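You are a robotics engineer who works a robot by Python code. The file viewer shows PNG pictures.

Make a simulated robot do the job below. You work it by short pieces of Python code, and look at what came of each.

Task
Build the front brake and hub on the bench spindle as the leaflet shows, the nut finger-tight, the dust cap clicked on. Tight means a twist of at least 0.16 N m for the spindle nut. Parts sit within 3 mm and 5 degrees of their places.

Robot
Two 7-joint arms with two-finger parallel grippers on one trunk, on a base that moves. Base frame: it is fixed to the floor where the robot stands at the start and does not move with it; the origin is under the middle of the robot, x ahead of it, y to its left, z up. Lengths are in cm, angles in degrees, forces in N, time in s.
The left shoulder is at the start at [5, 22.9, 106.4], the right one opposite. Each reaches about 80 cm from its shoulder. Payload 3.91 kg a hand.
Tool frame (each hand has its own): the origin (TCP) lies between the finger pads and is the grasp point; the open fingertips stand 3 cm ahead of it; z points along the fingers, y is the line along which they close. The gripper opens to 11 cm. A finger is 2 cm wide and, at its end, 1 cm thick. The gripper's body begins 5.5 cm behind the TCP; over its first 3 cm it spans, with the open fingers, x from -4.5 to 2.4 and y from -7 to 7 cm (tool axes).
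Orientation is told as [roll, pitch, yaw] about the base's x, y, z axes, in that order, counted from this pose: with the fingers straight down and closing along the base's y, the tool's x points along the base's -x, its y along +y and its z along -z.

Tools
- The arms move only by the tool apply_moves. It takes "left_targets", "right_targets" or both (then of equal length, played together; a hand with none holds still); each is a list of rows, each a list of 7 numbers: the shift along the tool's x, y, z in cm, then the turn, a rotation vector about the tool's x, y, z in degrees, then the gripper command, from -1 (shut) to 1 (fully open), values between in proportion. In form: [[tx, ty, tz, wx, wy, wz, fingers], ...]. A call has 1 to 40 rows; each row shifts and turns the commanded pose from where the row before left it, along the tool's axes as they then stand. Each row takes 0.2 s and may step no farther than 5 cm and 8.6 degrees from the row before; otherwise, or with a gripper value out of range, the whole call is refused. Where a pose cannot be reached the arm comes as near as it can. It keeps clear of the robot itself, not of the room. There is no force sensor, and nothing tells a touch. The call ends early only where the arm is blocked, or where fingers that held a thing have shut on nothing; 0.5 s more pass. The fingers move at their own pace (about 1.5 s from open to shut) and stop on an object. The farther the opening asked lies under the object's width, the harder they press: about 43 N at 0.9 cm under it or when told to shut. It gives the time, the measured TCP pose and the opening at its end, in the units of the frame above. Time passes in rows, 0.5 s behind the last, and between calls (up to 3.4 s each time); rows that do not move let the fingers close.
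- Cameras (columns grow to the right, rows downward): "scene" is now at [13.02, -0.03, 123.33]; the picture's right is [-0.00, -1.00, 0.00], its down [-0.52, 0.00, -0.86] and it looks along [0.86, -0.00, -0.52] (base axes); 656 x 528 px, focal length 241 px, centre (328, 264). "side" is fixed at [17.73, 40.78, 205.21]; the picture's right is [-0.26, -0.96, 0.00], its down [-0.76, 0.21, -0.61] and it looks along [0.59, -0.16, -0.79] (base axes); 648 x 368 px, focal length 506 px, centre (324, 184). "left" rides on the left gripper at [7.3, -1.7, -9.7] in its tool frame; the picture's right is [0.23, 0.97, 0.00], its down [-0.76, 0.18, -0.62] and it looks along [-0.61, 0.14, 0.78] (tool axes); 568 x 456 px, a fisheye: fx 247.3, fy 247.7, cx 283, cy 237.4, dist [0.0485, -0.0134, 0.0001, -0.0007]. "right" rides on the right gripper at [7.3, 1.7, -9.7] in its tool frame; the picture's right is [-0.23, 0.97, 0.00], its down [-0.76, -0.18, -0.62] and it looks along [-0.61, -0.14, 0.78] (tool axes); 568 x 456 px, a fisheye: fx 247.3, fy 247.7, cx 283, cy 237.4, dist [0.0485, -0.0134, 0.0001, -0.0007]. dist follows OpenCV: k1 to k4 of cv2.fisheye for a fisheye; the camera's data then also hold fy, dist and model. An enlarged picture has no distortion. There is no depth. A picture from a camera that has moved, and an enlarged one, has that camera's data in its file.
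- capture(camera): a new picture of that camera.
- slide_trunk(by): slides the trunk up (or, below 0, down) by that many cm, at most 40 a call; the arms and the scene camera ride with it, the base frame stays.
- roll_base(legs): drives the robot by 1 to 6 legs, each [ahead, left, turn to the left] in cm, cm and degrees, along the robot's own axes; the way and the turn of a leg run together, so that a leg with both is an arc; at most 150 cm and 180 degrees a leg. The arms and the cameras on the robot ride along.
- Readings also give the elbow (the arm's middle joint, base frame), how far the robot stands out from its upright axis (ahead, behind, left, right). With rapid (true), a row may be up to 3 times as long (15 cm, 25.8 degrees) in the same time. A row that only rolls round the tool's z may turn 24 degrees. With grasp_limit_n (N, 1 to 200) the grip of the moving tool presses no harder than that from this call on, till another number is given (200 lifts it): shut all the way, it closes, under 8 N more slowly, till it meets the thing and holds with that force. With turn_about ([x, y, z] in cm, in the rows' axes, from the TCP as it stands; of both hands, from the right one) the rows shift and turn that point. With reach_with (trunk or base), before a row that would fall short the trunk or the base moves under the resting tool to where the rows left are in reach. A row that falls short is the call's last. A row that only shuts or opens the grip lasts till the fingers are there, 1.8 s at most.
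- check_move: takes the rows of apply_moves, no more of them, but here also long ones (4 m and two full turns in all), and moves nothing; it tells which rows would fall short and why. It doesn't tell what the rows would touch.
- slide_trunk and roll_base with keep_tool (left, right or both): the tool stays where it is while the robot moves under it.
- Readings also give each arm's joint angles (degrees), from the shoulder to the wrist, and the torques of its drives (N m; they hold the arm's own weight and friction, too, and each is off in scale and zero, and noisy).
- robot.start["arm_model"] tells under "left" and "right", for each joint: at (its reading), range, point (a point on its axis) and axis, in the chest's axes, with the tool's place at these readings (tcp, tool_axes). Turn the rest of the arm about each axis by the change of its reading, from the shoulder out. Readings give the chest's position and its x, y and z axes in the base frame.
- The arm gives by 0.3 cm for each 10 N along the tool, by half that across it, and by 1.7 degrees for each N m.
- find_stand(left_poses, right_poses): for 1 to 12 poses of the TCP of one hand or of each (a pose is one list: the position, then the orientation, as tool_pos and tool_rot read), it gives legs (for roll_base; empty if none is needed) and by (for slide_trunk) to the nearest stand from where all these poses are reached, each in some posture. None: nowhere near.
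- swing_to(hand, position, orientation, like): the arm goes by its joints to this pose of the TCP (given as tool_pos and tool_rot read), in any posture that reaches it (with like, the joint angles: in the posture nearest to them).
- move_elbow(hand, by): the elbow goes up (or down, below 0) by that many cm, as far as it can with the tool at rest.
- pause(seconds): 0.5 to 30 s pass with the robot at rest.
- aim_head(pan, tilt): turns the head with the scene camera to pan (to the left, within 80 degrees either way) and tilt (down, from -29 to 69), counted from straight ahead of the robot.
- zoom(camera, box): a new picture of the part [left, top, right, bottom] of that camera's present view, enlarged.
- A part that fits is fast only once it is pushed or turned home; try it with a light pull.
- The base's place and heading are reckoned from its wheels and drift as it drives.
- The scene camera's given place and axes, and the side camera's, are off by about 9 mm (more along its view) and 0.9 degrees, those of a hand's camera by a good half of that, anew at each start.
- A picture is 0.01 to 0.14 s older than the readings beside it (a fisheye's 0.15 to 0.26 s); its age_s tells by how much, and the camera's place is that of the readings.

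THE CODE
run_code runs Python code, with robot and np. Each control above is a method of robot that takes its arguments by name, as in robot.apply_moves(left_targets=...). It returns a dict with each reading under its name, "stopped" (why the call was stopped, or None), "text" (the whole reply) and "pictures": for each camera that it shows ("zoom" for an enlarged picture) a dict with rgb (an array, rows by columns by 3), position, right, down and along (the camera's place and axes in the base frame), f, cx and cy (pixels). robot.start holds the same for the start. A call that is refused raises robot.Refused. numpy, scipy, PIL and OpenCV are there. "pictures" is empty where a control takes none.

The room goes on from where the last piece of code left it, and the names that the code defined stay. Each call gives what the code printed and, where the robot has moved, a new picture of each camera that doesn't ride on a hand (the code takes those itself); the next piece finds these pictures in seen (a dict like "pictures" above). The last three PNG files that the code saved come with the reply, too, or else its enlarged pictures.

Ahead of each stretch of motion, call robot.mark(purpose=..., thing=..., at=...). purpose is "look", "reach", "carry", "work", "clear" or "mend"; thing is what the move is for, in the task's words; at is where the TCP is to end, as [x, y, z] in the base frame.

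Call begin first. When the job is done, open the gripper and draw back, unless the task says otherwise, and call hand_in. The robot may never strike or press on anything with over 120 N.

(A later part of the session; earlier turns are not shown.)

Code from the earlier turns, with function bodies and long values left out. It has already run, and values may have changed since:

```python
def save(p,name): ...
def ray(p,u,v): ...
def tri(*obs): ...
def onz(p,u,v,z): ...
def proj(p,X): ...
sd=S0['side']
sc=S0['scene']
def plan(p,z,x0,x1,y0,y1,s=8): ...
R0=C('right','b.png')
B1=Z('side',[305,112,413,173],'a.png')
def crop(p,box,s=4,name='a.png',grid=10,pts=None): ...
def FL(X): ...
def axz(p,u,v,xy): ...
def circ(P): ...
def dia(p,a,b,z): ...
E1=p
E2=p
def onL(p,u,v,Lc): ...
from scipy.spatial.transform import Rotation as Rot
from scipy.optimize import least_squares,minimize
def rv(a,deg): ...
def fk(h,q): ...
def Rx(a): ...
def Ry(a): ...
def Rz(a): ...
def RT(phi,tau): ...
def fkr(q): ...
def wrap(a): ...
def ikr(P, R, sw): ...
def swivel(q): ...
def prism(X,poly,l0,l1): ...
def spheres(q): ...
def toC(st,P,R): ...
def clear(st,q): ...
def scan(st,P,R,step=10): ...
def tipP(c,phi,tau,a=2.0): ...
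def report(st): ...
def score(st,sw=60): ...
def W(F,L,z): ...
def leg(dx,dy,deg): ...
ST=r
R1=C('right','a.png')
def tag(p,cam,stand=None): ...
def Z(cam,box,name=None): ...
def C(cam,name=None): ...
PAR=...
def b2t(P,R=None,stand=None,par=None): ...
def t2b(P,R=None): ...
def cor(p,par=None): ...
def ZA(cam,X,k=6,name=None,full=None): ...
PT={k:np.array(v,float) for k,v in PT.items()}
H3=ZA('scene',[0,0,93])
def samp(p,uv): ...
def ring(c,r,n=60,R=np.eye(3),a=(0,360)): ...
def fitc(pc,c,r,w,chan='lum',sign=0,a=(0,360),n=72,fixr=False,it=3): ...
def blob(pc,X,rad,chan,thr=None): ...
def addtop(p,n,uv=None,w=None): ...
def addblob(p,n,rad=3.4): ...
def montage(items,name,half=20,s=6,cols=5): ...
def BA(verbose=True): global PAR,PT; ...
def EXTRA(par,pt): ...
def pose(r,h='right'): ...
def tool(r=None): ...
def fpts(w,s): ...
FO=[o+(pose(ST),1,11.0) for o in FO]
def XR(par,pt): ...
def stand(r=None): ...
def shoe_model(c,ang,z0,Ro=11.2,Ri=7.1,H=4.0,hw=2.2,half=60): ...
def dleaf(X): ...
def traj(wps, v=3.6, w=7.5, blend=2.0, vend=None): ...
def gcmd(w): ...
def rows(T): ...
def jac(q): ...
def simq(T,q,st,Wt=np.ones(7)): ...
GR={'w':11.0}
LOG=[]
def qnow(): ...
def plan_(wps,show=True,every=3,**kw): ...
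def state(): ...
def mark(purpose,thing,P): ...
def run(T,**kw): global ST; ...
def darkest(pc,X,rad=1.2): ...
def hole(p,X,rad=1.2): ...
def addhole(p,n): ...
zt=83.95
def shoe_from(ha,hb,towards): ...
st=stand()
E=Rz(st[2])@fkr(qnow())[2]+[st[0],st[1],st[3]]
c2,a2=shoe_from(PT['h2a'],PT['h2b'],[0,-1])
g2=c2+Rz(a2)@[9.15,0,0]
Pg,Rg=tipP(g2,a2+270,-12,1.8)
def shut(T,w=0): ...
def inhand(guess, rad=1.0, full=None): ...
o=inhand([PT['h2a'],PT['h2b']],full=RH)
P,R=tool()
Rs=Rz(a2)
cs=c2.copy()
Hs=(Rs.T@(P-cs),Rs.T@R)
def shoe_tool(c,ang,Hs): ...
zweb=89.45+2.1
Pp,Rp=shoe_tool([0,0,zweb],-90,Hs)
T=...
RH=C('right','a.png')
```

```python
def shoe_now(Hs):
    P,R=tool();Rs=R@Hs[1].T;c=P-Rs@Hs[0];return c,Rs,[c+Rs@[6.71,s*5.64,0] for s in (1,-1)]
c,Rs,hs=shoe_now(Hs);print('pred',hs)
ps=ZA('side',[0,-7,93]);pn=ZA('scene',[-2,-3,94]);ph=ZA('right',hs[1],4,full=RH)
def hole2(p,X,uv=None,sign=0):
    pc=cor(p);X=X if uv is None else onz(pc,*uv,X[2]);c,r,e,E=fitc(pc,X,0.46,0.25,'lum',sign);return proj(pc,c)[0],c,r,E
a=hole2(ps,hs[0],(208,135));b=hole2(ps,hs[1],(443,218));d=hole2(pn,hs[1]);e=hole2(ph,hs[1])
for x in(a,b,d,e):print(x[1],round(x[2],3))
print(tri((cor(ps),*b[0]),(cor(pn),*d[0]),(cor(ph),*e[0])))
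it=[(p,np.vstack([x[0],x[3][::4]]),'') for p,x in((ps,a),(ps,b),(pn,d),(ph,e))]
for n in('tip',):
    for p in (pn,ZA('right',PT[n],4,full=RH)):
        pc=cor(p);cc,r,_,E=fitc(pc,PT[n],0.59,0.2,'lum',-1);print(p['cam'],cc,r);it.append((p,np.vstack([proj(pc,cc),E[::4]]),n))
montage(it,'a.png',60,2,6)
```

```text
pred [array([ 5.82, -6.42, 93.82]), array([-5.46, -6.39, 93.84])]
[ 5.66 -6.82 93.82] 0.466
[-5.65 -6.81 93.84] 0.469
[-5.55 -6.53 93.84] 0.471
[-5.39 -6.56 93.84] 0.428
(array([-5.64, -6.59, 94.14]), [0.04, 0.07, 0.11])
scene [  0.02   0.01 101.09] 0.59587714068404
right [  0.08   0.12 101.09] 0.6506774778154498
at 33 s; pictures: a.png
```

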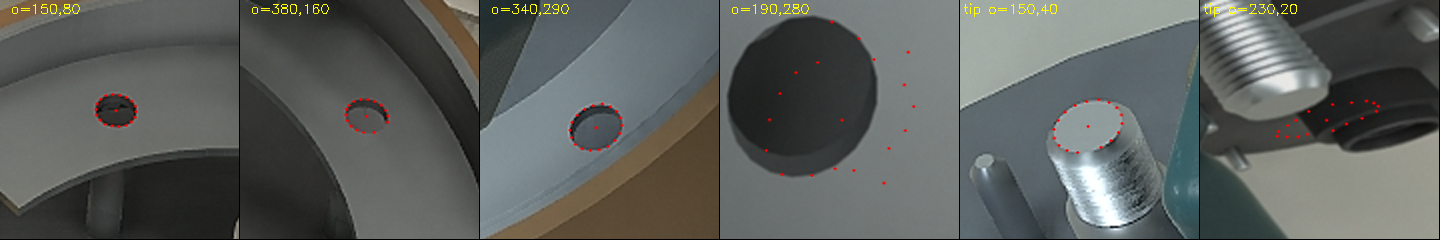

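```python
r=robot.capture(camera='right');print(r['text'],[k for k in r])
def campose(p): return np.array(p['position']),np.c_[p['right'],p['down'],p['along']]
np.set_printoptions(precision=3)
for p,s in ((R0,robot.start),(RH,ST),(ph,ST),(r['pictures']['right'],ST)):
    Pb,Rb=pose(s);cp,cR=campose(p);print(Rb.T@(cp-Pb),np.degrees(Rot.from_matrix(Rb.T@cR).as_rotvec()))
Pb,Rb=FO[0][4];cp,cR=campose(R1);print(Rb.T@(cp-Pb),np.degrees(Rot.from_matrix(Rb.T@cR).as_rotvec()))
np.set_printoptions(precision=2)
M=np.vstack([ring([0,0,z],r_,24) for z,r_ in((101.09,.6),(99.15,1),(94.4,1),(90.7,1.5),(90.7,2),(89.45,2))]+[ring(PT[n],0.19,6) for n in('pFL','pNL','pNR','pFR')])
p=ZA('right',[-2,1,92],2.2);crop(p,[0,0,568,568],2,'a.png',0,[proj(cor(p),M),proj(cor(p),ring(hs[1],.46,16))]);
```

```text
taken ['stopped', 'text', 'taken', 'pictures']
[ 7.417  1.796 -9.603] [-27.418 -34.449  98.895]
[ 7.407  1.445 -9.782] [-27.455 -34.455  98.849]
[ 7.407  1.445 -9.782] [-27.455 -34.455  98.849]
[ 7.407  1.445 -9.782] [-27.455 -34.455  98.849]
[ 7.306  1.668 -9.567] [-27.571 -34.627  98.767]
at 33 s; pictures: a.png
```

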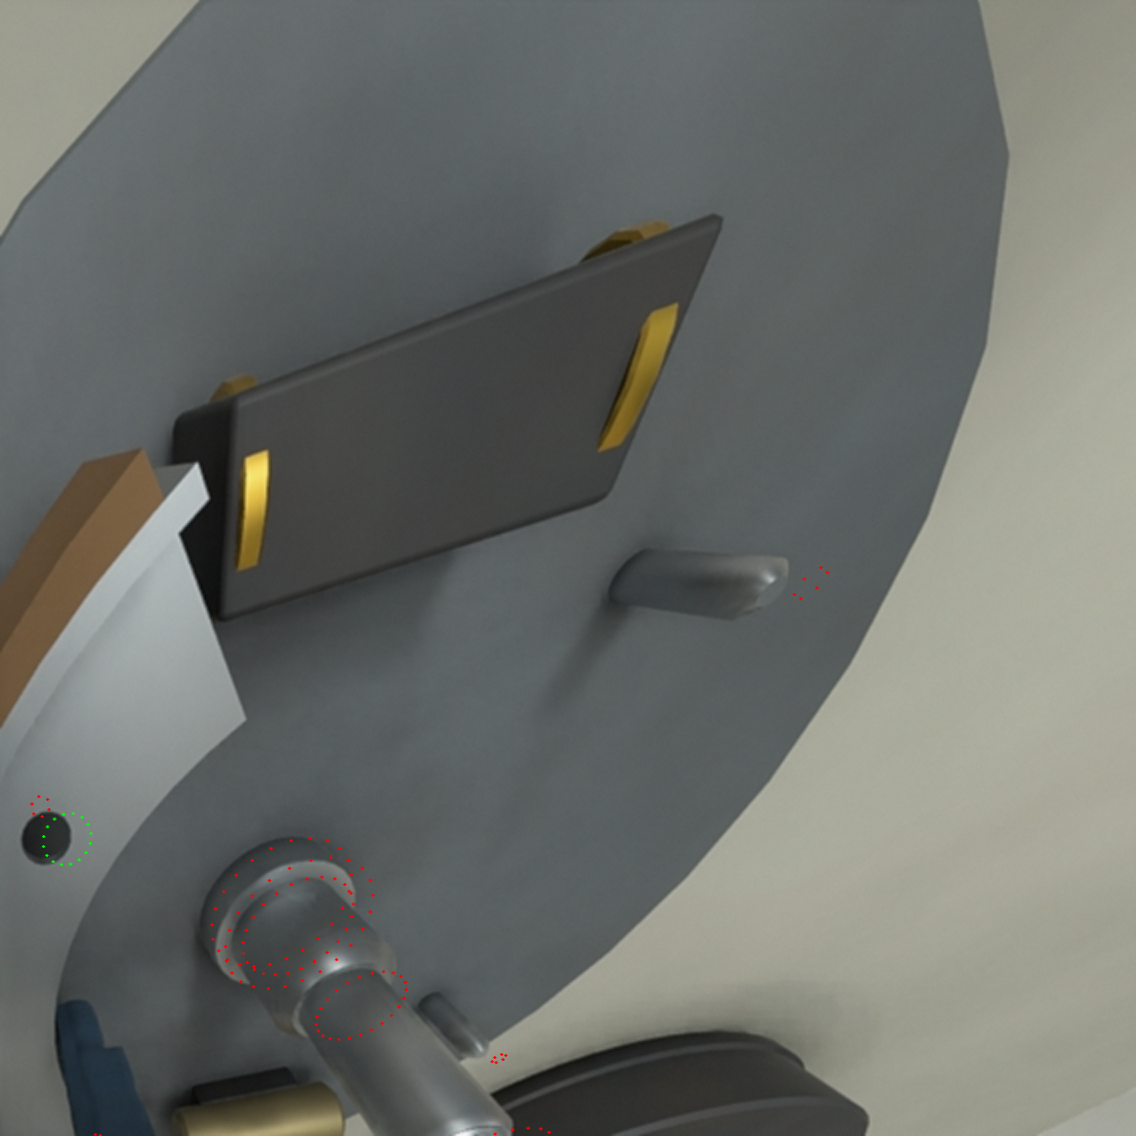

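```python
def H4x(P,R): M=np.eye(4);M[:3,:3]=R;M[:3,3]=P;return M
def rowsM(rw):
    M=np.eye(4)
    for r_ in rw: M=M@H4x(r_[:3],Rot.from_rotvec(np.radians(r_[3:6])).as_matrix())
    return M
TRK=[(np.eye(4),H4x(*FO[0][4]))]
for T_,_,_,s in LOG: TRK.append((TRK[-1][0]@rowsM(rows(T_)),H4x(*pose(s))))
CUM={'M':TRK[-1][0]}
def cmdpose(verbose=False):
    K=TRK[-14:];M0=K[-1][1]@np.linalg.inv(K[-1][0])@CUM['M']
    mk=lambda x:M0@H4x(x[:3],Rot.from_rotvec(np.radians(x[3:])).as_matrix())
    def res(x):
        B=mk(x)@np.linalg.inv(CUM['M']);r=[]
        for c_,m in K: A=B@c_;r.append(np.r_[(m[:3,3]-A[:3,3])/0.12,np.degrees(Rot.from_matrix(m[:3,:3]@A[:3,:3].T).as_rotvec())/0.2])
        return np.ravel(r)
    s=least_squares(res,np.zeros(6),loss='soft_l1',f_scale=2)
    if verbose: print(res(s.x).reshape(-1,6)*[.12,.12,.12,.2,.2,.2])
    M=mk(s.x);return b2t(M[:3,3],M[:3,:3])
print(cmdpose(True)[0],tool()[0])
ax=np.array([[-0.23,0.97,0],[-0.76,-0.18,-0.62],[-0.61,-0.14,0.78]]).T;u_,_,v_=np.linalg.svd(ax);print(np.degrees(Rot.from_matrix(u_@v_).as_rotvec()))
RC0=Rot.from_rotvec(np.radians([-27.48,-34.51,98.84])).as_matrix();PC0=np.array([7.3,1.7,-9.7])
def tool_from_cam(p): cp,cR=campose(p);R=cR@RC0.T;return b2t(cp-R@PC0,R,p['stand'])
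print('by camera',tool_from_cam(RH)[0],' at grasp',tool_from_cam(o[0][0])[0],b2t(pose(LOG[2][3])[0]))
X,e_=tri((cor(ps),*b[0]),(cor(pn),*d[0]));print('hole by side+scene',X,e_,onz(cor(ps),*a[0],X[2]))
print(pn['position'],H3['position'],ps['position'])
for n in('pFL','pNL'): print(n,fitc(cor(pn),PT[n],0.19,0.12,'lum',-1)[:2])
```

```text
[[-0.01  0.01  0.03 -0.03 -0.05  0.11]
 [ 0.05  0.01 -0.02  0.12  0.07  0.12]
 [-0.07  0.    0.07 -0.04 -0.19  0.18]
 [ 0.07 -0.16 -0.05 -0.03 -0.05  0.04]
 [-0.05  0.13 -0.04  0.08  0.23 -0.11]]
[-0.28 -9.18 95.52] [-0.21 -9.06 95.48]
[-27.49 -34.55  98.89]
by camera [-0.34 -9.31 95.53]  at grasp [ 29.01 -56.8   87.61] [ 28.96 -56.96  87.59]
hole by side+scene [-5.68 -6.61 94.1 ] [0.0, 0.0] [ 5.61 -6.61 94.1 ]
[ 83.5  -30.41 140.14] [ 83.48 -30.44 140.15] [ 17.73  40.78 205.21]
pFL (array([ 5.65,  6.68, 92.39]), np.float64(0.19551078308600597))
pNL (array([-5.62,  6.73, 92.39]), np.float64(0.19048624144296558))
at 33 s; pictures: none, as the robot has not moved
```

```python
def plan_(wps,show=True,every=3,**kw):
    P,R=cmdpose();T=traj([(P,R,GR['w'])]+wps,**kw)
    if show:
        st=stand();S=simq(T,qnow(),st)
        for i in sorted(set(list(range(0,len(T),every))+[len(T)-1])): print(i,T[i][0],np.round(S[i][0]),'sw %.0f clear %.1f err %.1f'%(swivel(S[i][0]),clear(st,S[i][0]),S[i][1]))
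        print('rows',len(T)-1,'min clear %.1f'%min(clear(st,s[0]) for s in S),'max err %.1f'%max(s[1] for s in S))
    return T
def run(T,free=True,**kw):
    global ST,RH
    rw=rows(T);q0=qnow();st=stand()
    for i in range(0,len(rw),40):
        ST=robot.apply_moves(right_targets=rw[i:i+40],**kw)
        extra=[l for l in ST['text'].split('\n') if l.split(':')[0] not in robot.start]
        if extra: print(extra)
        if ST['stopped']: break
    GR['w']=T[-1][2];LOG.append((T,q0,st,ST));RH=C('right')
    CUM['M']=CUM['M']@rowsM(rw)
    if ST['stopped']: TRK.clear();free=True
    if free: addtrk()
    state();print('   meas-cmd',(tool()[0]+tool_from_cam(RH)[0])/2-cmdpose()[0]);return ST
def addtrk():
    cp,cR=campose(RH);R=cR@RC0.T;TRK.append((CUM['M'].copy(),H4x(*pose(ST))));TRK.append((CUM['M'].copy(),H4x(cp-R@PC0,R)))
P,R=cmdpose()
T=plan_([(P+[0.035,-0.10,-0.7],R,0,0.6),(P+[0.035,-0.10,-2.75],R,0,0.45)],every=20)
run(T,free=False);save(RH,'a.png')
pn=ZA('scene',[-2,-3,92],6,'b.png');ps=ZA('side',[0,-7,92],6,'c.png')
a=hole2(ps,np.array([5.64,-6.71,91.55]));b=hole2(ps,np.array([-5.64,-6.71,91.55]));d=hole2(pn,np.array([-5.64,-6.71,91.55]))
print(a[1],tri((cor(ps),*b[0]),(cor(pn),*d[0])))
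```

```text
0 [-0.28 -9.18 95.52] [  86.   51. -110.  123. -116.   79.  -53.] sw 80 clear 2.1 err 0.0
8 [-0.24 -9.28 92.77] [  83.   50. -112.  120. -119.   76.  -52.] sw 79 clear 0.4 err 0.0
rows 8 min clear 0.4 max err 0.0
["right joints allow a turn about the tool's z of: [260.0, -130.0]"]
t 34.7 stop None | P [-0.11 -9.26 92.91] phi 179.9 tau -11.9 roll 0.2 grip 3.86 
   q [  82.6   50.  -111.6  120.1 -118.9   76.   -52.9] sw 79 clear 0.5 chest z 126.2 tq [9.46, -0.7, 5.16, 0.24, -0.34, -0.2, 0.04]
   meas-cmd [0.1  0.02 0.28]
[ 5.71 -6.77 91.55] (array([-5.58, -6.73, 91.6 ]), [0.0, 0.0])
at 35 s; pictures: scene, side, a.png, b.png, c.png
```

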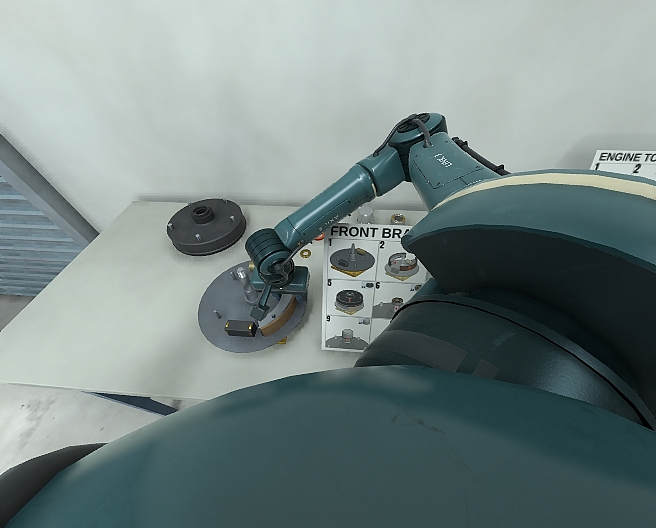

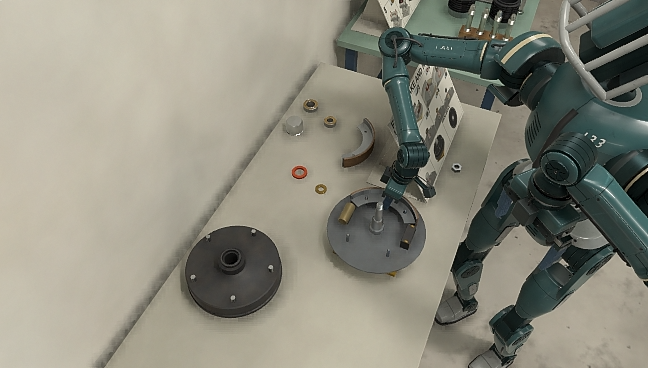

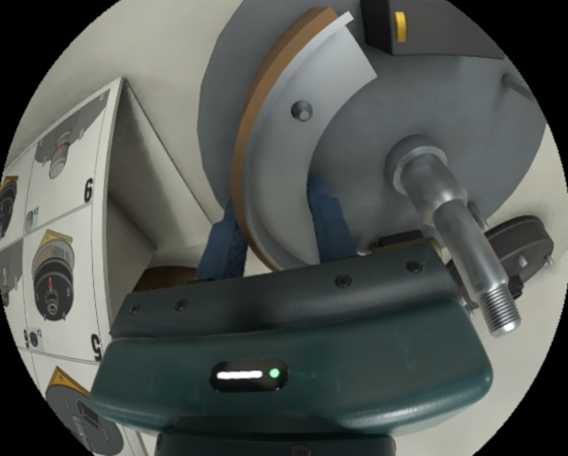

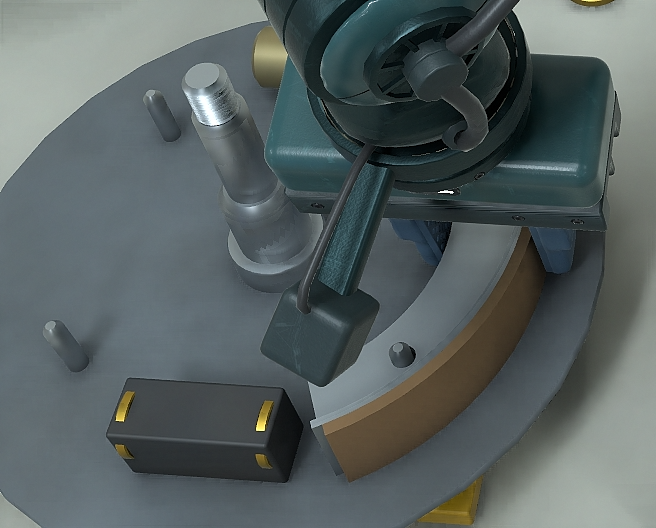

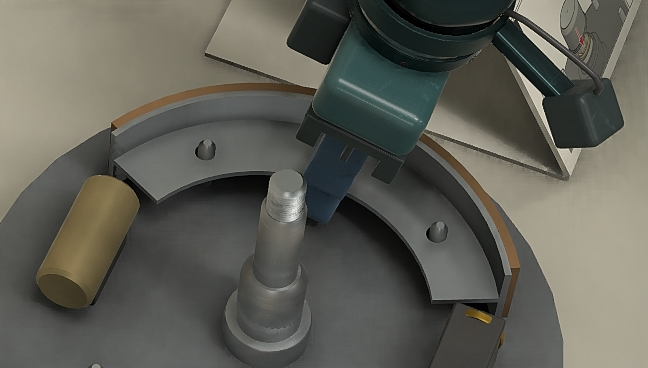

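```python
zh=86.05
ha=fitc(cor(B1),onz(cor(B1),289,262,zh),0.465,0.15,'lum',1,a=(-100,40),fixr=True)[0];hb=fitc(cor(B1),onz(cor(B1),364,118,zh),0.46,0.15,'lum',1)[0]
c1,a1=shoe_from(ha,hb,[-1,0]);print(ha,hb,c1,a1)
print('wedge',tri((cor(E1),204,206),(cor(E2),232,461)),tri((cor(sc),325.5,165.5),(cor(sd),387.5,126)))
g1=c1+Rz(a1)@[9.2,0,0];g1[2]=zt+2.0
P,R=cmdpose()
def opened(T,w): 
    return [T[0]]+[(T[0][0],T[0][1],w)]+T[1:]
for tau in(-15,0,15):
    Pg,Rg=tipP(g1,a1+270,tau,1.8);print('tau',tau)
    print([(sw,[round(clear(stand(),q),1).item() for q in ikr(*toC(stand(),Pg,Rg),sw) if q[5]>0]) for sw in (10,20,30,40,50,60,70)])
    T=plan_([(P+[0,0,8],R,6),(np.array([17,-12,104]),RT(140,(tau-12)/2),6),(Pg+[1.5,0,14],Rg,6),(Pg+[0,0,4],Rg,6),(Pg,Rg,6)],every=3)
```

```text
[ 16.62 -24.68  86.05] [ 16.87 -35.96  86.05] [ 23.45 -30.17  86.05] -178.72895368821682
wedge (array([  8.46, -26.13,  84.25]), [0.03, 0.03]) (array([  5.31, -17.58, 110.41]), [0.06, 0.06])
tau -15
[(10, [1.7]), (20, [1.7]), (30, [1.7]), (40, [1.7]), (50, []), (60, [1.7]), (70, [1.0])]
0 [-0.24 -9.28 92.77] [  82.   50. -112.  120. -119.   76.  -53.] sw 79 clear 0.4 err 0.0
3 [ 0.1  -9.33 99.14] [  90.   53. -108.  125. -110.   82.  -54.] sw 81 clear 1.8 err 0.0
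6 [  7.84 -10.55 102.28] [  94.   59. -105.  115. -104.   86.  -54.] sw 82 clear 2.2 err 0.0
9 [ 16.18 -12.63 103.76] [  95.   61. -104.  100. -100.   89.  -51.] sw 82 clear 4.6 err 0.0
12 [ 16.44 -19.97 102.97] [  95.   72. -105.  105.  -99.   92.  -35.] sw 82 clear 3.7 err 0.0
15 [ 15.89 -27.79 101.9 ] [  94.   84. -106.  109.  -99.   93.  -22.] sw 83 clear 3.6 err 0.0
18 [ 14.64 -29.91  94.25] [  87.   84. -112.  108. -103.   80.  -15.] sw 74 clear 2.7 err 0.0
21 [ 14.25 -29.91  87.69] [  80.   78. -117.  102. -105.   69.  -12.] sw 66 clear 1.4 err 0.0
rows 21 min clear 0.4 max err 0.0
tau 0
[(10, [2.0]), (20, [2.0]), (30, [2.0]), (40, [2.0]), (50, [1.9]), (60, [1.3]), (70, [0.4])]
0 [-0.24 -9.28 92.77] [  82.   50. -112.  120. -119.   76.  -53.] sw 79 clear 0.4 err 0.0
3 [ 0.1  -9.33 99.16] [  90.   53. -108.  125. -110.   82.  -55.] sw 81 clear 1.8 err 0.0
6 [  7.81 -10.55 102.28] [  94.   61. -104.  115. -101.   84.  -56.] sw 82 clear 2.0 err 0.0
9 [ 16.14 -12.6  103.76] [  95.   64. -102.   99.  -94.   85.  -55.] sw 83 clear 4.7 err 0.0
12 [ 16.45 -20.11 103.01] [  94.   78. -103.  106.  -94.   84.  -41.] sw 84 clear 4.4 err 0.0
15 [ 15.9  -28.17 101.97] [  94.   93. -103.  111.  -94.   82.  -29.] sw 84 clear 4.2 err 0.0
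18 [ 14.66 -30.37  94.33] [  87.   94. -112.  110.  -99.   67.  -23.] sw 75 clear 3.2 err 0.0
21 [ 14.26 -30.37  87.75] [  81.   87. -118.  105. -102.   54.  -20.] sw 65 clear 0.9 err 0.0
rows 21 min clear 0.4 max err 0.0
tau 15
[(10, [1.8]), (20, [1.8]), (30, [1.8]), (40, [1.7]), (50, [1.2]), (60, [0.2]), (70, [-1.1])]
0 [-0.24 -9.28 92.77] [  82.   50. -112.  120. -119.   76.  -53.] sw 79 clear 0.4 err 0.0
3 [ 0.15 -9.34 99.3 ] [  90.   53. -107.  125. -110.   82.  -55.] sw 81 clear 1.8 err 0.0
6 [  7.87 -10.56 102.29] [  93.   62. -103.  114.  -98.   82.  -59.] sw 83 clear 1.8 err 0.0
9 [ 16.13 -12.56 103.76] [  94.   66. -101.   97.  -89.   81.  -60.] sw 84 clear 4.9 err 0.0
12 [ 16.47 -20.15 103.  ] [  93.   83. -101.  105.  -87.   76.  -48.] sw 85 clear 4.6 err 0.0
15 [ 15.93 -28.35 101.98] [  91.  100. -102.  111.  -86.   69.  -39.] sw 84 clear 4.6 err 0.0
18 [ 14.69 -30.84  94.47] [  86.  102. -113.  110.  -89.   53.  -36.] sw 73 clear 2.6 err 0.0
21 [ 14.27 -30.84  87.69] [  82.   94. -122.  104.  -90.   38.  -36.] sw 61 clear 0.1 err 0.0
rows 21 min clear 0.1 max err 0.0
at 35 s; pictures: none, as the robot has not moved
```

```python
tau=-10;Pg,Rg=tipP(g1,a1+270,tau,1.8)
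T=plan_([(P+[0,0.3,8],R,6),(np.array([16,-11,105]),RT(140,-11),6),(Pg+[1.5,0,15],Rg,6),(Pg+[0.1,0,5],Rg,6)],every=30)
T=[T[0],(T[0][0],T[0][1],6)]+[(a,b,6) for a,b,_ in T[1:]]
mark('clear','brake shoe',P);run(T[:2])
mark('reach','second brake shoe',Pg);run(T[1:]);save(RH,'a.png')
Z('side',[310,50,470,200],'b.png');
```

```text
0 [-0.24 -9.28 92.77] [  82.   50. -112.  120. -119.   76.  -53.] sw 79 clear 0.4 err 0.0
19 [ 14.35 -30.06  92.72] [  86.   86. -114.  108. -103.   73.  -16.] sw 72 clear 2.2 err 0.0
rows 19 min clear 0.4 max err 0.0
["right joints allow a turn about the tool's z of: [260.0, -130.0]"]
t 35.5 stop None | P [-0.16 -9.32 92.77] phi 179.9 tau -11.9 roll 0.1 grip 6.0 
   q [  82.3   49.8 -111.8  119.8 -119.2   75.8  -52.8] sw 79 clear 0.3 chest z 126.2 tq [9.93, 0.12, 5.96, 0.8, -0.52, 0.15, 0.12]
   meas-cmd [ 0.05 -0.01  0.02]
["right joints allow a turn about the tool's z of: [180.0, -150.0]"]
t 39.8 stop None | P [ 14.25 -30.16  92.66] phi 91.3 tau -10.0 roll 0.1 grip 6.0 
   q [  79.5   86.2 -108.   108.3 -103.5   72.8  -16.1] sw 72 clear 2.1 chest z 126.4 tq [6.89, 0.89, 6.08, -0.43, -0.22, 0.26, 0.05]
   meas-cmd [-0.09 -0.1  -0.12]
at 40 s; pictures: scene, side, a.png, b.png
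```

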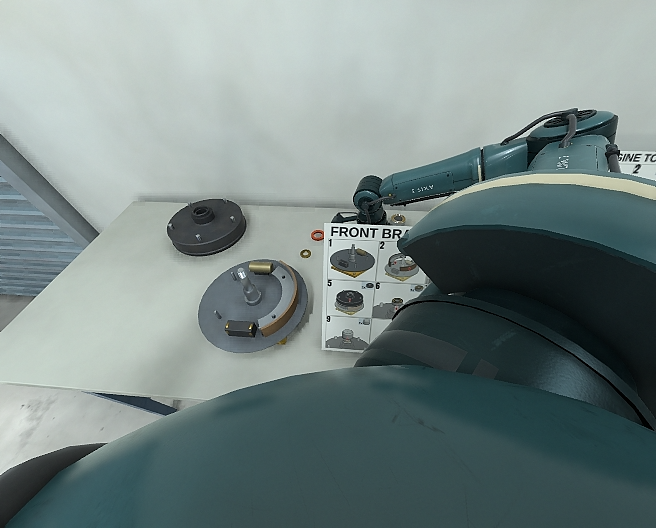

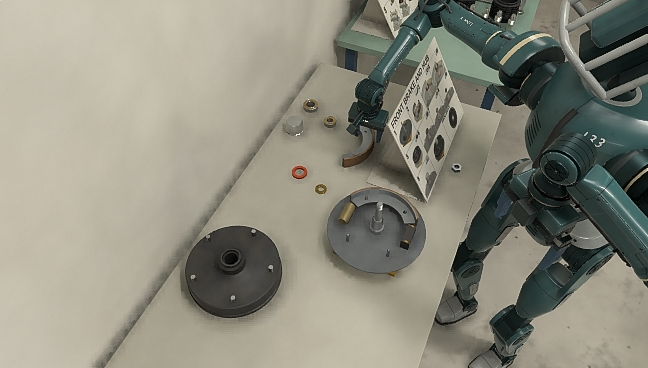

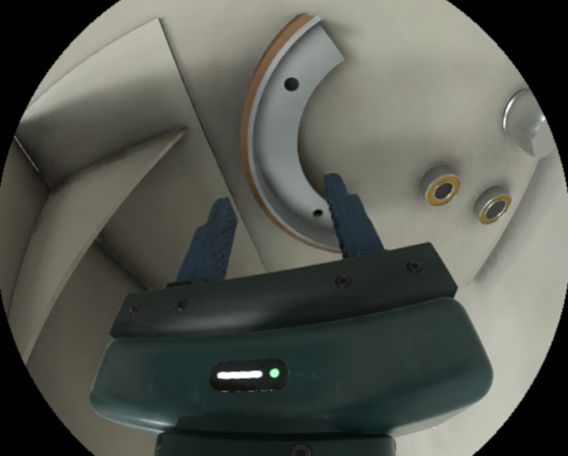

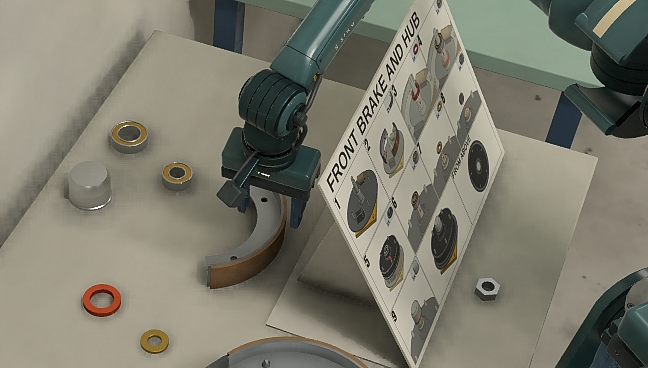

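```python
o=inhand([ha,hb],full=RH)
for x in o: print(x[2],x[3])
T=shut(plan_([(Pg,Rg,5.5,2.0)],every=10))
assert np.linalg.norm(o[0][2]-ha)<0.4
run(T);save(RH,'a.png')
o=inhand([ha],full=RH);Pc,Rc=tool_from_cam(RH);print(o[0][2],o[0][3],Rc.T@(o[0][2]-Pc))
P,R=cmdpose();Hs=(Rz(a1).T@(P-c1),Rz(a1).T@R)
Pp,Rp=shoe_tool([0,0,91.6],90,Hs);print(Pp)
T=plan_([(P+[1.5,0,5],R,0,3),(np.array([17.5,-26,99.5]),Rz(-5)@R,0),(np.array([16.5,-2,100]),Rz(-45)@R,0),(np.array([9,9.3,100]),Rz(-75)@R,0),(np.array([Pp[0],Pp[1],99.0]),Rp,0),(Pp+[0,0,2.3],Rp,0,1.5)],every=3)
# clearance of the carried shoe to the spindle and leaflet
def shoe_pts(P,R): Rs=R@Hs[1].T;c=P-Rs@Hs[0];return np.vstack([ring(c+[0,0,dz],r_,25,Rs,(-62,66)) for r_ in(7.3,11) for dz in(-2.15,1.85)])
print([(round(np.linalg.norm(shoe_pts(a,b)[:,:2],axis=1).min(),1).item(),round(dleaf(shoe_pts(a,b)).min(),1).item(),round(shoe_pts(a,b)[:,2].min(),1).item()) for a,b,_ in T])
```

```text
[ 16.56 -24.81  86.05] 0.46396666435229855
[ 16.8  -35.93  86.05] 0.45737012520849735
0 [ 14.34 -30.09  92.7 ] [  80.   86. -108.  108. -103.   73.  -16.] sw 73 clear 2.2 err 0.0
5 [ 14.25 -30.06  87.72] [  75.   81. -112.  103. -105.   65.  -14.] sw 66 clear 1.2 err 0.0
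rows 5 min clear 1.2 max err 0.0
["right joints allow a turn about the tool's z of: [180.0, -160.0]"]
t 42.1 stop None | P [ 14.23 -29.75  87.83] phi 91.3 tau -10.0 roll 0.1 grip 3.88 
   q [  80.9   80.7 -118.2  103.1 -104.5   63.9  -13.9] sw 65 clear 1.2 chest z 126.2 tq [7.06, 0.31, 5.64, -0.26, -0.22, 0.47, 0.13]
   meas-cmd [-0.03  0.25  0.11]
[ 16.58 -24.73  86.05] 0.47609580053534145 [5.22 2.5  0.96]
[ 0.37  9.19 93.3 ]
0 [ 14.25 -30.    87.75] [  81.   81. -118.  103. -104.   64.  -14.] sw 65 clear 1.2 err 0.0
3 [ 15.88 -29.38  93.3 ] [  87.   84. -114.  105. -101.   74.  -18.] sw 73 clear 3.9 err 0.0
6 [ 17.37 -22.94  99.54] [  93.   76. -108.  100.  -93.   85.   -8.] sw 79 clear 5.1 err 0.0
9 [ 16.94 -12.48  99.78] [  91.   58. -106.   86.  -86.   85.   13.] sw 78 clear 6.8 err 0.0
12 [16.06 -2.19 99.98] [  89.   40. -104.   67.  -80.   85.   29.] sw 78 clear 8.7 err 0.0
15 [ 11.02   6.26 100.  ] [  88.   27. -102.   57.  -76.   84.   54.] sw 79 clear 7.5 err 0.0
18 [ 2.64  9.22 99.2 ] [  88.   24. -103.   70.  -77.   77.   88.] sw 80 clear 7.5 err 0.0
21 [ 0.37  9.19 95.96] [  85.   23. -104.   72.  -79.   72.   95.] sw 79 clear 6.0 err 0.0
22 [ 0.37  9.19 95.6 ] [  85.   23. -104.   72.  -79.   72.   95.] sw 79 clear 5.8 err 0.0
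rows 22 min clear 1.2 max err 0.0
[(27.2, 3.9, 83.9), (27.3, 4.1, 84.6), (27.7, 5.2, 86.6), (27.8, 6.7, 89.5), (27.5, 8.2, 92.4), (26.7, 9.3, 94.7), (25.2, 9.6, 95.7), (23.2, 9.6, 95.8), (21.2, 9.8, 95.9), (19.2, 10.3, 95.9), (17.2, 11.0, 96.0), (15.3, 11.8, 96.1), (13.1, 11.6, 96.1), (10.2, 12.0, 96.2), (6.9, 13.5, 96.2), (3.7, 16.2, 96.2), (1.9, 18.6, 96.1), (2.5, 19.7, 95.8), (4.8, 20.3, 95.4), (6.9, 20.7, 94.5), (7.3, 20.8, 93.2), (7.3, 20.8, 92.1), (7.3, 20.8, 91.7)]
at 42 s; pictures: scene, side, a.png
```

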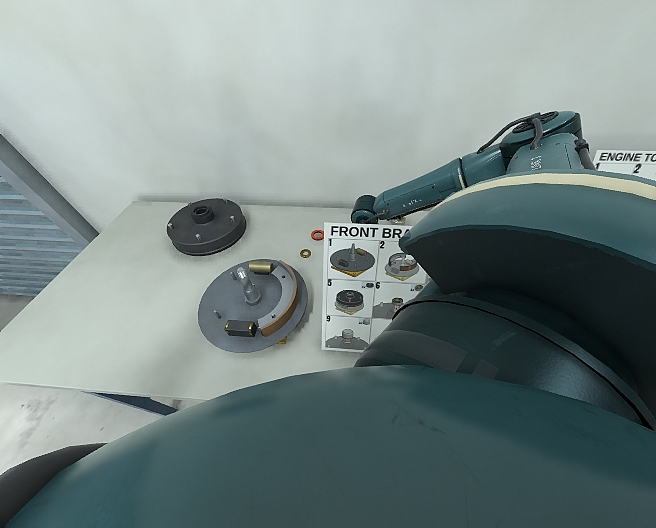

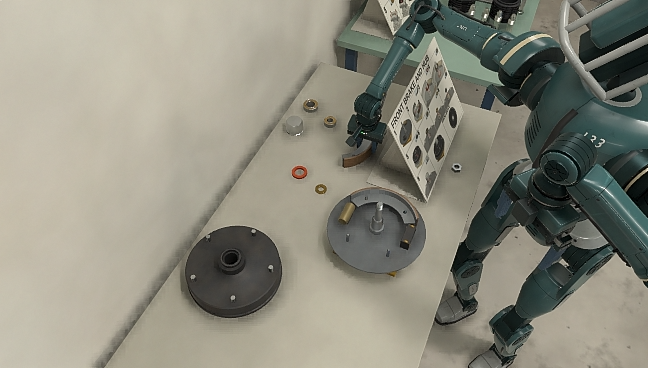

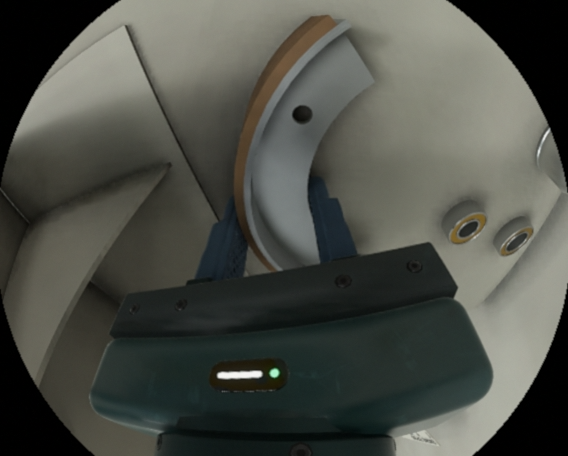

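```python
Pm=(tool()[0]+tool_from_cam(RH)[0]+P)/3;Hs=(Rz(a1).T@(Pm-c1),Rz(a1).T@R);Pp,Rp=shoe_tool([0,0,91.6],90,Hs)
T=plan_([(P+[1.5,0,5],R,0,3),(np.array([17.5,-26,99.5]),Rz(-5)@R,0),(np.array([17.5,0,100]),Rz(-48)@R,0),(np.array([9,12.5,100]),Rz(-78)@R,0),(np.array([Pp[0],Pp[1]+0.5,99.0]),Rp,0),(Pp+[0,0,2.2],Rp,0,1.5)],every=30)
dmin=min(np.linalg.norm(shoe_pts(a,b)[:,:2],axis=1).min() for a,b,_ in T);print(dmin);assert dmin>3.3
mark('carry','second brake shoe',Pp);run(T);save(RH,'a.png')
c,Rs,hs=shoe_now(Hs);print(hs)
pn=ZA('scene',[0,6,94],6,'b.png');ps=ZA('side',[0,6,94],6,'c.png')
```

```text
0 [ 14.25 -30.    87.75] [  81.   81. -118.  103. -104.   64.  -14.] sw 65 clear 1.2 err 0.0
23 [ 0.53  9.21 95.57] [  85.   23. -105.   71.  -79.   72.   95.] sw 79 clear 5.8 err 0.0
rows 23 min clear 1.2 max err 0.0
3.7410146425110806
["right joints allow a turn about the tool's z of: [80.0, -260.0]"]
t 47.2 stop None | P [ 0.62  9.32 95.63] phi -0.1 tau -9.7 roll -0.1 grip 3.88 
   q [  84.8   23.2 -104.2   71.5  -79.3   71.8   95.4] sw 79 clear 5.7 chest z 126.2 tq [15.54, -0.82, 7.56, -0.69, 0.25, 0.06, 0.0]
   meas-cmd [ 0.06 -0.01  0.04]
[array([-5.55,  6.84, 93.83]), array([ 5.73,  6.82, 93.88])]
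at 47 s; pictures: scene, side, a.png, b.png, c.png
```

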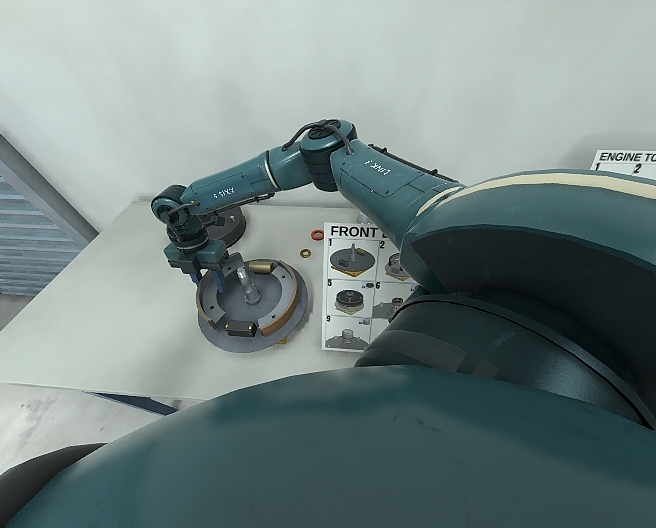

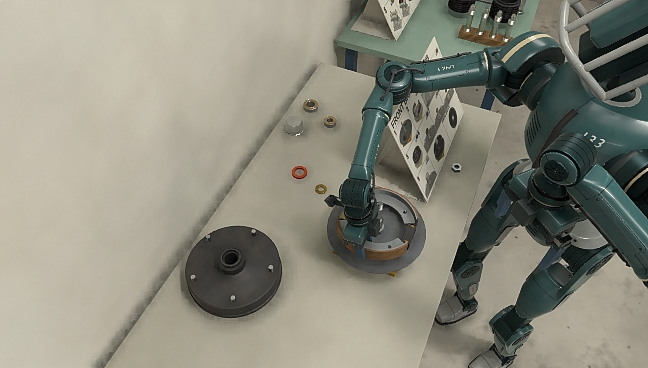

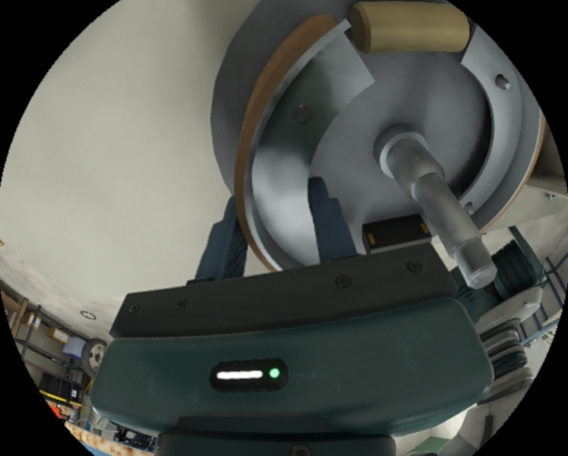

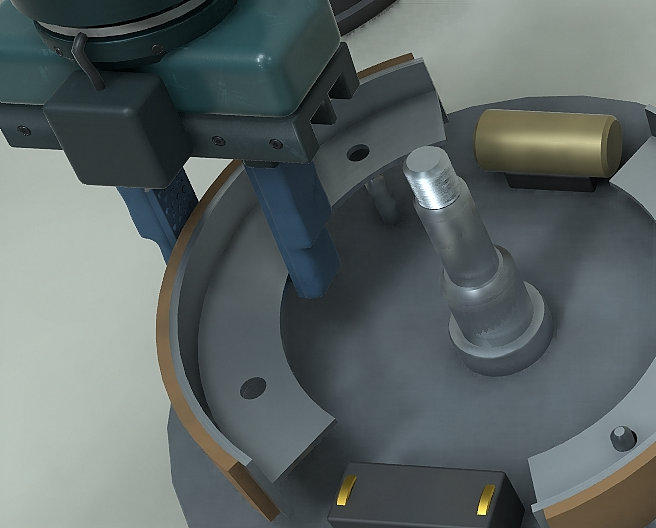

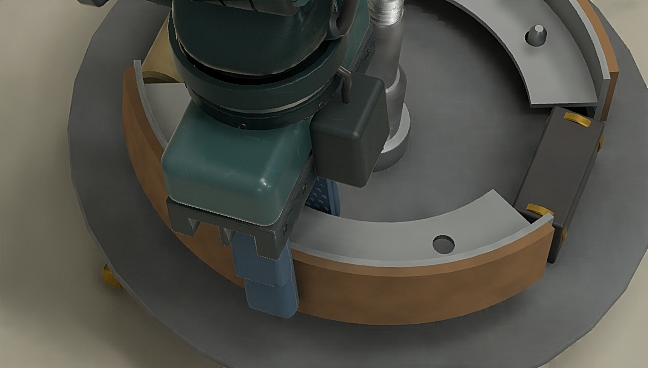

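```python
def fix(p,n='tip',r=0.595):
    # shift a fixed camera's pose so that a known circle sits right
    pc=cor(p);c,rr,e,_=fitc(pc,PT[n],r,0.2,'lum',-1);print('  fix',p['cam'],c-PT[n],round(rr,3),round(e,3));pc['position']=pc['position']-(c-PT[n]);return pc
pnc=fix(pn)
a=hole2(pn,hs[0],(253,388));b=hole2(ps,hs[0],(444,244));d=hole2(pn,hs[1],(358,153))
X,e=tri((pnc,*a[0]),(cor(ps),*b[0]));print(X,e,a[2],b[2],d[2])
from scipy.optimize import brentq
z2=brentq(lambda z:np.linalg.norm(onz(pnc,*d[0],z)-X)-11.285,92,96);X2=onz(pnc,*d[0],z2);print(X2)
```

```text
fix scene [0.02 0.01 0.  ] 0.601 0.007
[-5.7   6.77 94.04] [0.0, 0.0] 0.4705084860265601 0.46788459227844775 0.4672085350440624
[ 5.58  6.7  94.05]
at 47 s; pictures: none, as the robot has not moved
```

```python
P,R=cmdpose();R2=Rz(0.3)@R
T=plan_([(P+[0.04,-0.025,-0.7],R2,0,0.6),(P+[0.04,-0.025,-2.72],R2,0,0.45)],every=20)
run(T,free=False);save(RH,'a.png')
pn=ZA('scene',[0,3,92],6,'b.png');ps=ZA('side',[0,3,92],6,'c.png')
a=hole2(pn,np.array([-5.64,6.71,91.6]));b=hole2(pn,np.array([5.64,6.71,91.6]));print(a[1:3],b[1:3])
```

```text
0 [ 0.57  9.22 95.59] [  85.   23. -104.   72.  -79.   72.   95.] sw 79 clear 5.7 err 0.0
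8 [ 0.61  9.19 92.87] [  82.   22. -105.   69.  -80.   70.   93.] sw 79 clear 4.3 err 0.0
rows 8 min clear 4.3 max err 0.0
["right joints allow a turn about the tool's z of: [80.0, -260.0]"]
t 49.0 stop None | P [ 0.52  9.29 93.26] phi 0.3 tau -9.8 roll 0.0 grip 3.88 
   q [  82.1   22.  -104.8   68.8  -80.1   70.    93.5] sw 79 clear 4.3 chest z 126.2 tq [12.38, -0.58, 5.6, -0.39, -0.33, -0.76, -0.01]
   meas-cmd [-0.06  0.02  0.34]
(array([-5.67,  6.63, 91.6 ]), np.float64(0.46962599345365064)) (array([ 5.59,  6.66, 91.6 ]), np.float64(0.473409194695786))
at 49 s; pictures: scene, side, a.png, b.png, c.png
```

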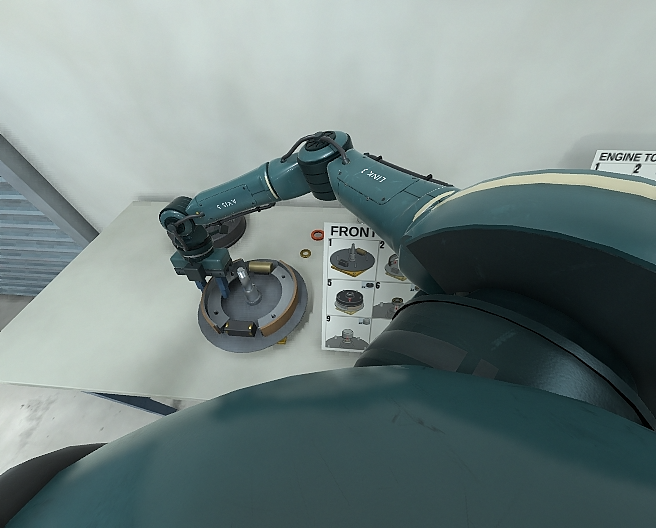

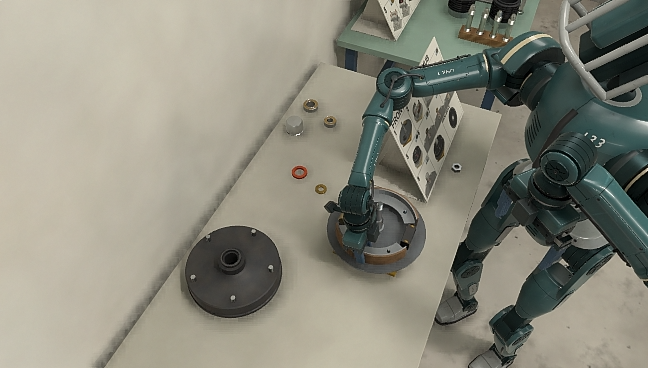

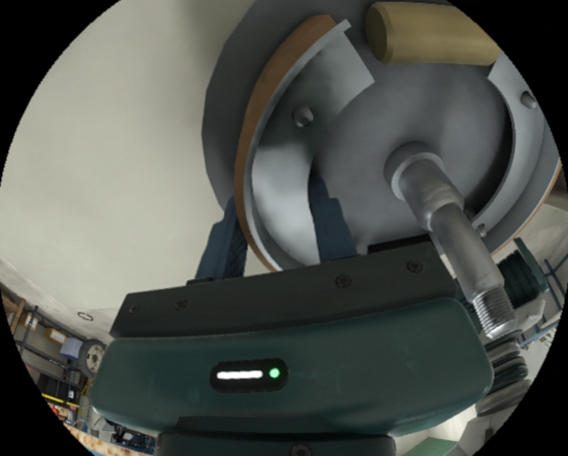

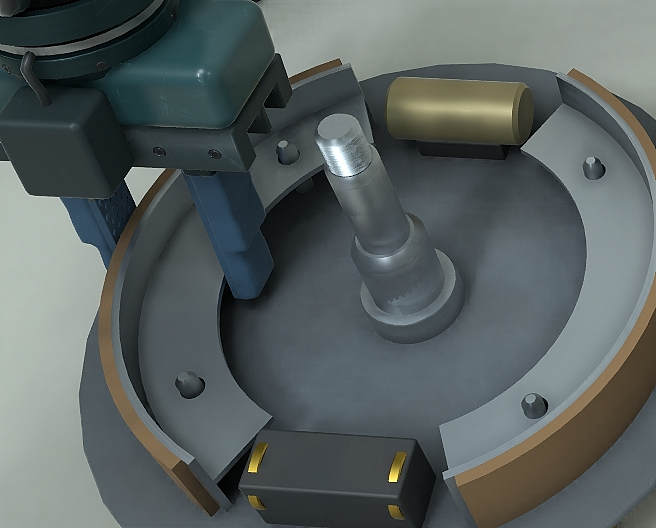

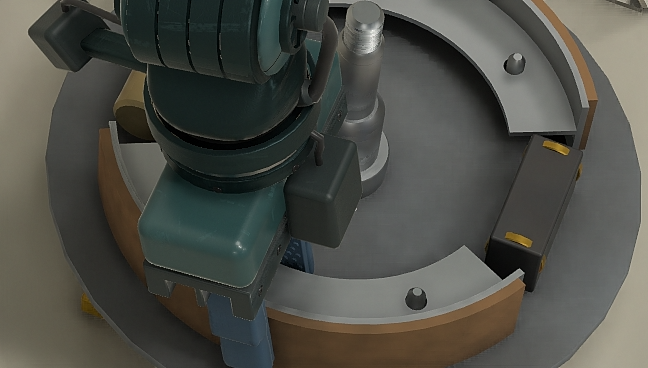

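```python
print(PT['seal'],PT['wash'],PT['big'],PT['small'])
p=ZA('side',PT['seal']);pc=cor(p)
# thickness of the seal and washer from their outlines
for n,r_ in(('seal',2.4),('wash',1.75)):
    X=PT[n];d=X-pc['position'];dh=np.r_[d[:2],0]/np.linalg.norm(d[:2]);az=np.degrees(np.arctan2(dh[1],dh[0]));ch='red' if n=='seal' else 'gold'
    f=fitc(pc,X,r_,0.45,ch,-1,a=(az-75,az+75));b=fitc(pc,X,r_,0.45,ch,-1,a=(az+105,az+255))
    print(n,f[1],b[1],'thick',((f[0]-b[0])@dh)*abs(d[2])/np.linalg.norm(d[:2]))
def ringpose(c,phi,tau,Ht): R=RT(phi,tau);return np.array(c,float)-R@Ht,R
def cornerH(tau,hor,up): t=np.radians(tau);return np.array([-0.96,0,3.03])+hor*np.array([np.cos(t),0,np.sin(t)])+up*np.array([np.sin(t),0,-np.cos(t)])
tau=29;Ht=cornerH(tau,0.3,0.27);print(Ht)
Pg,Rg=ringpose(PT['seal'],10,tau,Ht);P,R=cmdpose()
for ph in (0,25):
    Pp,Rp=ringpose([0,0,91.1],ph,tau,Ht)
    T=plan_([(P+[0,0,8],R,6),(np.array([16,6,103]),RT(5,10),7),(Pg+[0,0,8],Rg,7),(Pg,Rg,7),(Pg+[0,0,8],Rg,7),(Pp+[8,-2,13.5],Rp,7),(Pp+[0,0,12.5],Rp,7),(Pp,Rp,7)],every=3)
```

```text
[ 29.62 -12.87  84.28] [20.96 -9.77 84.11] [ 38.87 -40.76  85.4 ] [ 29.66 -36.4   85.43]
seal 2.3977824585194245 2.374645163084103 thick 0.6898634631177409
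wash 1.7341455908717862 1.7391818338386247 thick 0.012151480211052546
[-0.57  0.    2.94]
0 [ 0.61  9.19 92.87] [  82.   22. -105.   69.  -80.   70.   93.] sw 79 clear 4.2 err 0.0
3 [ 1.05  9.1  99.4 ] [  89.   25. -103.   74.  -78.   75.   96.] sw 80 clear 7.8 err 0.0
6 [  9.75   7.29 102.14] [  93.   29. -106.   71.  -84.   77.   88.] sw 77 clear 10.2 err 0.0
9 [ 18.15   2.78 101.67] [  95.   37. -110.   74.  -94.   72.   82.] sw 74 clear 10.6 err 0.0
12 [23.7  -5.52 98.23] [  94.   51. -116.   83. -107.   63.   82.] sw 71 clear 8.0 err 0.0
15 [ 28.45 -12.65  93.79] [  90.   60. -120.   84. -120.   51.   82.] sw 66 clear 6.8 err 0.0
18 [ 28.71 -13.03  90.62] [  86.   58. -121.   81. -122.   47.   84.] sw 64 clear 5.9 err 0.0
21 [ 23.92 -10.59  97.84] [  95.   60. -119.   95. -122.   62.   90.] sw 71 clear 5.0 err 0.0
24 [ 15.54  -6.31 102.62] [ 100.   53. -116.  107. -119.   77.  106.] sw 74 clear 4.5 err 0.0
27 [  7.01  -2.18 106.9 ] [ 103.   42. -111.  111. -111.   89.  120.] sw 75 clear 9.4 err 0.0
30 [ -0.76  -0.04 104.25] [  99.   30. -110.  113. -111.   93.  134.] sw 75 clear 11.1 err 0.0
33 [-0.93  0.   94.83] [  88.   27. -116.  108. -121.   86.  138.] sw 74 clear 5.1 err 0.0
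34 [-0.93  0.   93.95] [  88.   26. -117.  107. -122.   85.  139.] sw 74 clear 4.6 err 0.0
rows 34 min clear 4.2 max err 0.0
0 [ 0.61  9.19 92.87] [  82.   22. -105.   69.  -80.   70.   93.] sw 79 clear 4.2 err 0.0
3 [ 1.04  9.1  99.39] [  89.   25. -103.   74.  -78.   75.   96.] sw 80 clear 7.7 err 0.0
6 [  9.72   7.3  102.13] [  93.   29. -106.   71.  -84.   77.   88.] sw 77 clear 10.2 err 0.0
9 [ 18.12   2.82 101.68] [  95.   37. -110.   74.  -94.   72.   82.] sw 74 clear 10.6 err 0.0
12 [23.66 -5.47 98.25] [  94.   51. -116.   83. -107.   63.   82.] sw 71 clear 8.0 err 0.0
15 [ 28.44 -12.63  93.85] [  90.   60. -120.   84. -119.   51.   82.] sw 67 clear 6.9 err 0.0
18 [ 28.71 -13.03  90.53] [  86.   58. -121.   80. -122.   47.   84.] sw 63 clear 5.8 err 0.0
21 [ 24.   -10.71  97.81] [  96.   62. -119.   96. -122.   59.   85.] sw 71 clear 4.7 err 0.0
24 [ 15.6   -6.56 102.62] [ 101.   58. -117.  110. -121.   70.   91.] sw 75 clear 3.8 err 0.0
27 [  7.07  -2.55 106.91] [ 105.   50. -113.  118. -117.   78.   99.] sw 76 clear 6.5 err 0.0
30 [ -0.68  -0.43 104.23] [ 100.   37. -112.  122. -119.   83.  114.] sw 75 clear 10.3 err 0.0
33 [-0.84 -0.39 94.83] [  89.   34. -119.  116. -132.   77.  119.] sw 73 clear 3.7 err 0.0
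34 [-0.84 -0.39 93.95] [  88.   33. -119.  115. -133.   76.  120.] sw 73 clear 3.2 err 0.0
rows 34 min clear 3.2 max err 0.0
at 49 s; pictures: 150_zoom.png
```

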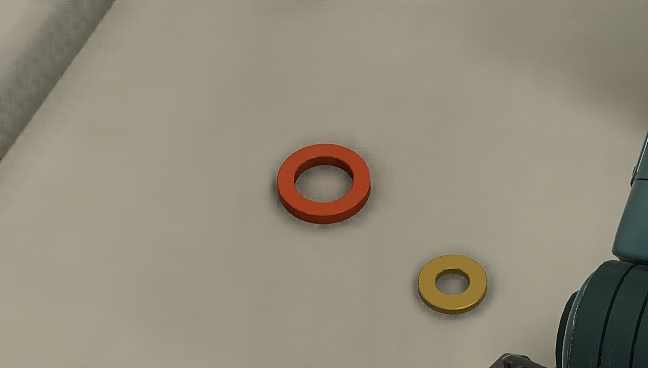

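```python
def release_go(w,wps,thing_old,thing_new,at,minclear=0.8,**kw):
    w0=GR['w'];GR['w']=w;T=plan_(wps,every=50);GR['w']=w0
    mark('clear',thing_old,T[0][0]);run([T[0],T[0]],free=False)
    mark('reach',thing_new,at);run(T,**kw)
release_go(6,[(P+[0,0,8],R,6),(np.array([16,6,103]),RT(5,10),7),(Pg+[0,0,8],Rg,7),(Pg+[0,0,2.5],Rg,7,2.5)],'second brake shoe','red seal',Pg)
save(RH,'a.png');pn=ZA('scene',PT['seal']+[0,0,2],6,'b.png');ps=ZA('side',PT['seal']+[0,0,2],6,'c.png')
```

```text
0 [ 0.61  9.19 92.87] [  82.   22. -105.   69.  -80.   70.   93.] sw 79 clear 4.2 err 0.0
18 [ 28.71 -13.03  89.62] [  85.   57. -121.   79. -122.   46.   85.] sw 63 clear 5.6 err 0.0
rows 18 min clear 4.2 max err 0.0
["right joints allow a turn about the tool's z of: [80.0, -260.0]"]
t 49.8 stop None | P [ 0.54  9.22 92.88] phi 0.5 tau -9.8 roll 0.2 grip 6.0 
   q [  81.8   21.9 -104.9   68.6  -80.3   69.8   93.4] sw 79 clear 4.1 chest z 126.2 tq [14.8, -0.07, 6.36, -0.23, -0.04, -0.08, 0.11]
   meas-cmd [-0.01  0.03 -0.  ]
["right joints allow a turn about the tool's z of: [90.0, -260.0]"]
t 53.9 stop None | P [ 28.75 -12.83  89.52] phi 10.1 tau 28.8 roll 0.2 grip 6.83 
   q [  84.1   56.7 -120.1   78.8 -121.9   46.2   84.3] sw 63 clear 5.6 chest z 126.2 tq [11.27, 0.28, 6.0, -1.07, -0.82, 0.0, 0.09]
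   meas-cmd [0.04 0.15 0.  ]
at 54 s; pictures: scene, side, a.png, b.png, c.png
```

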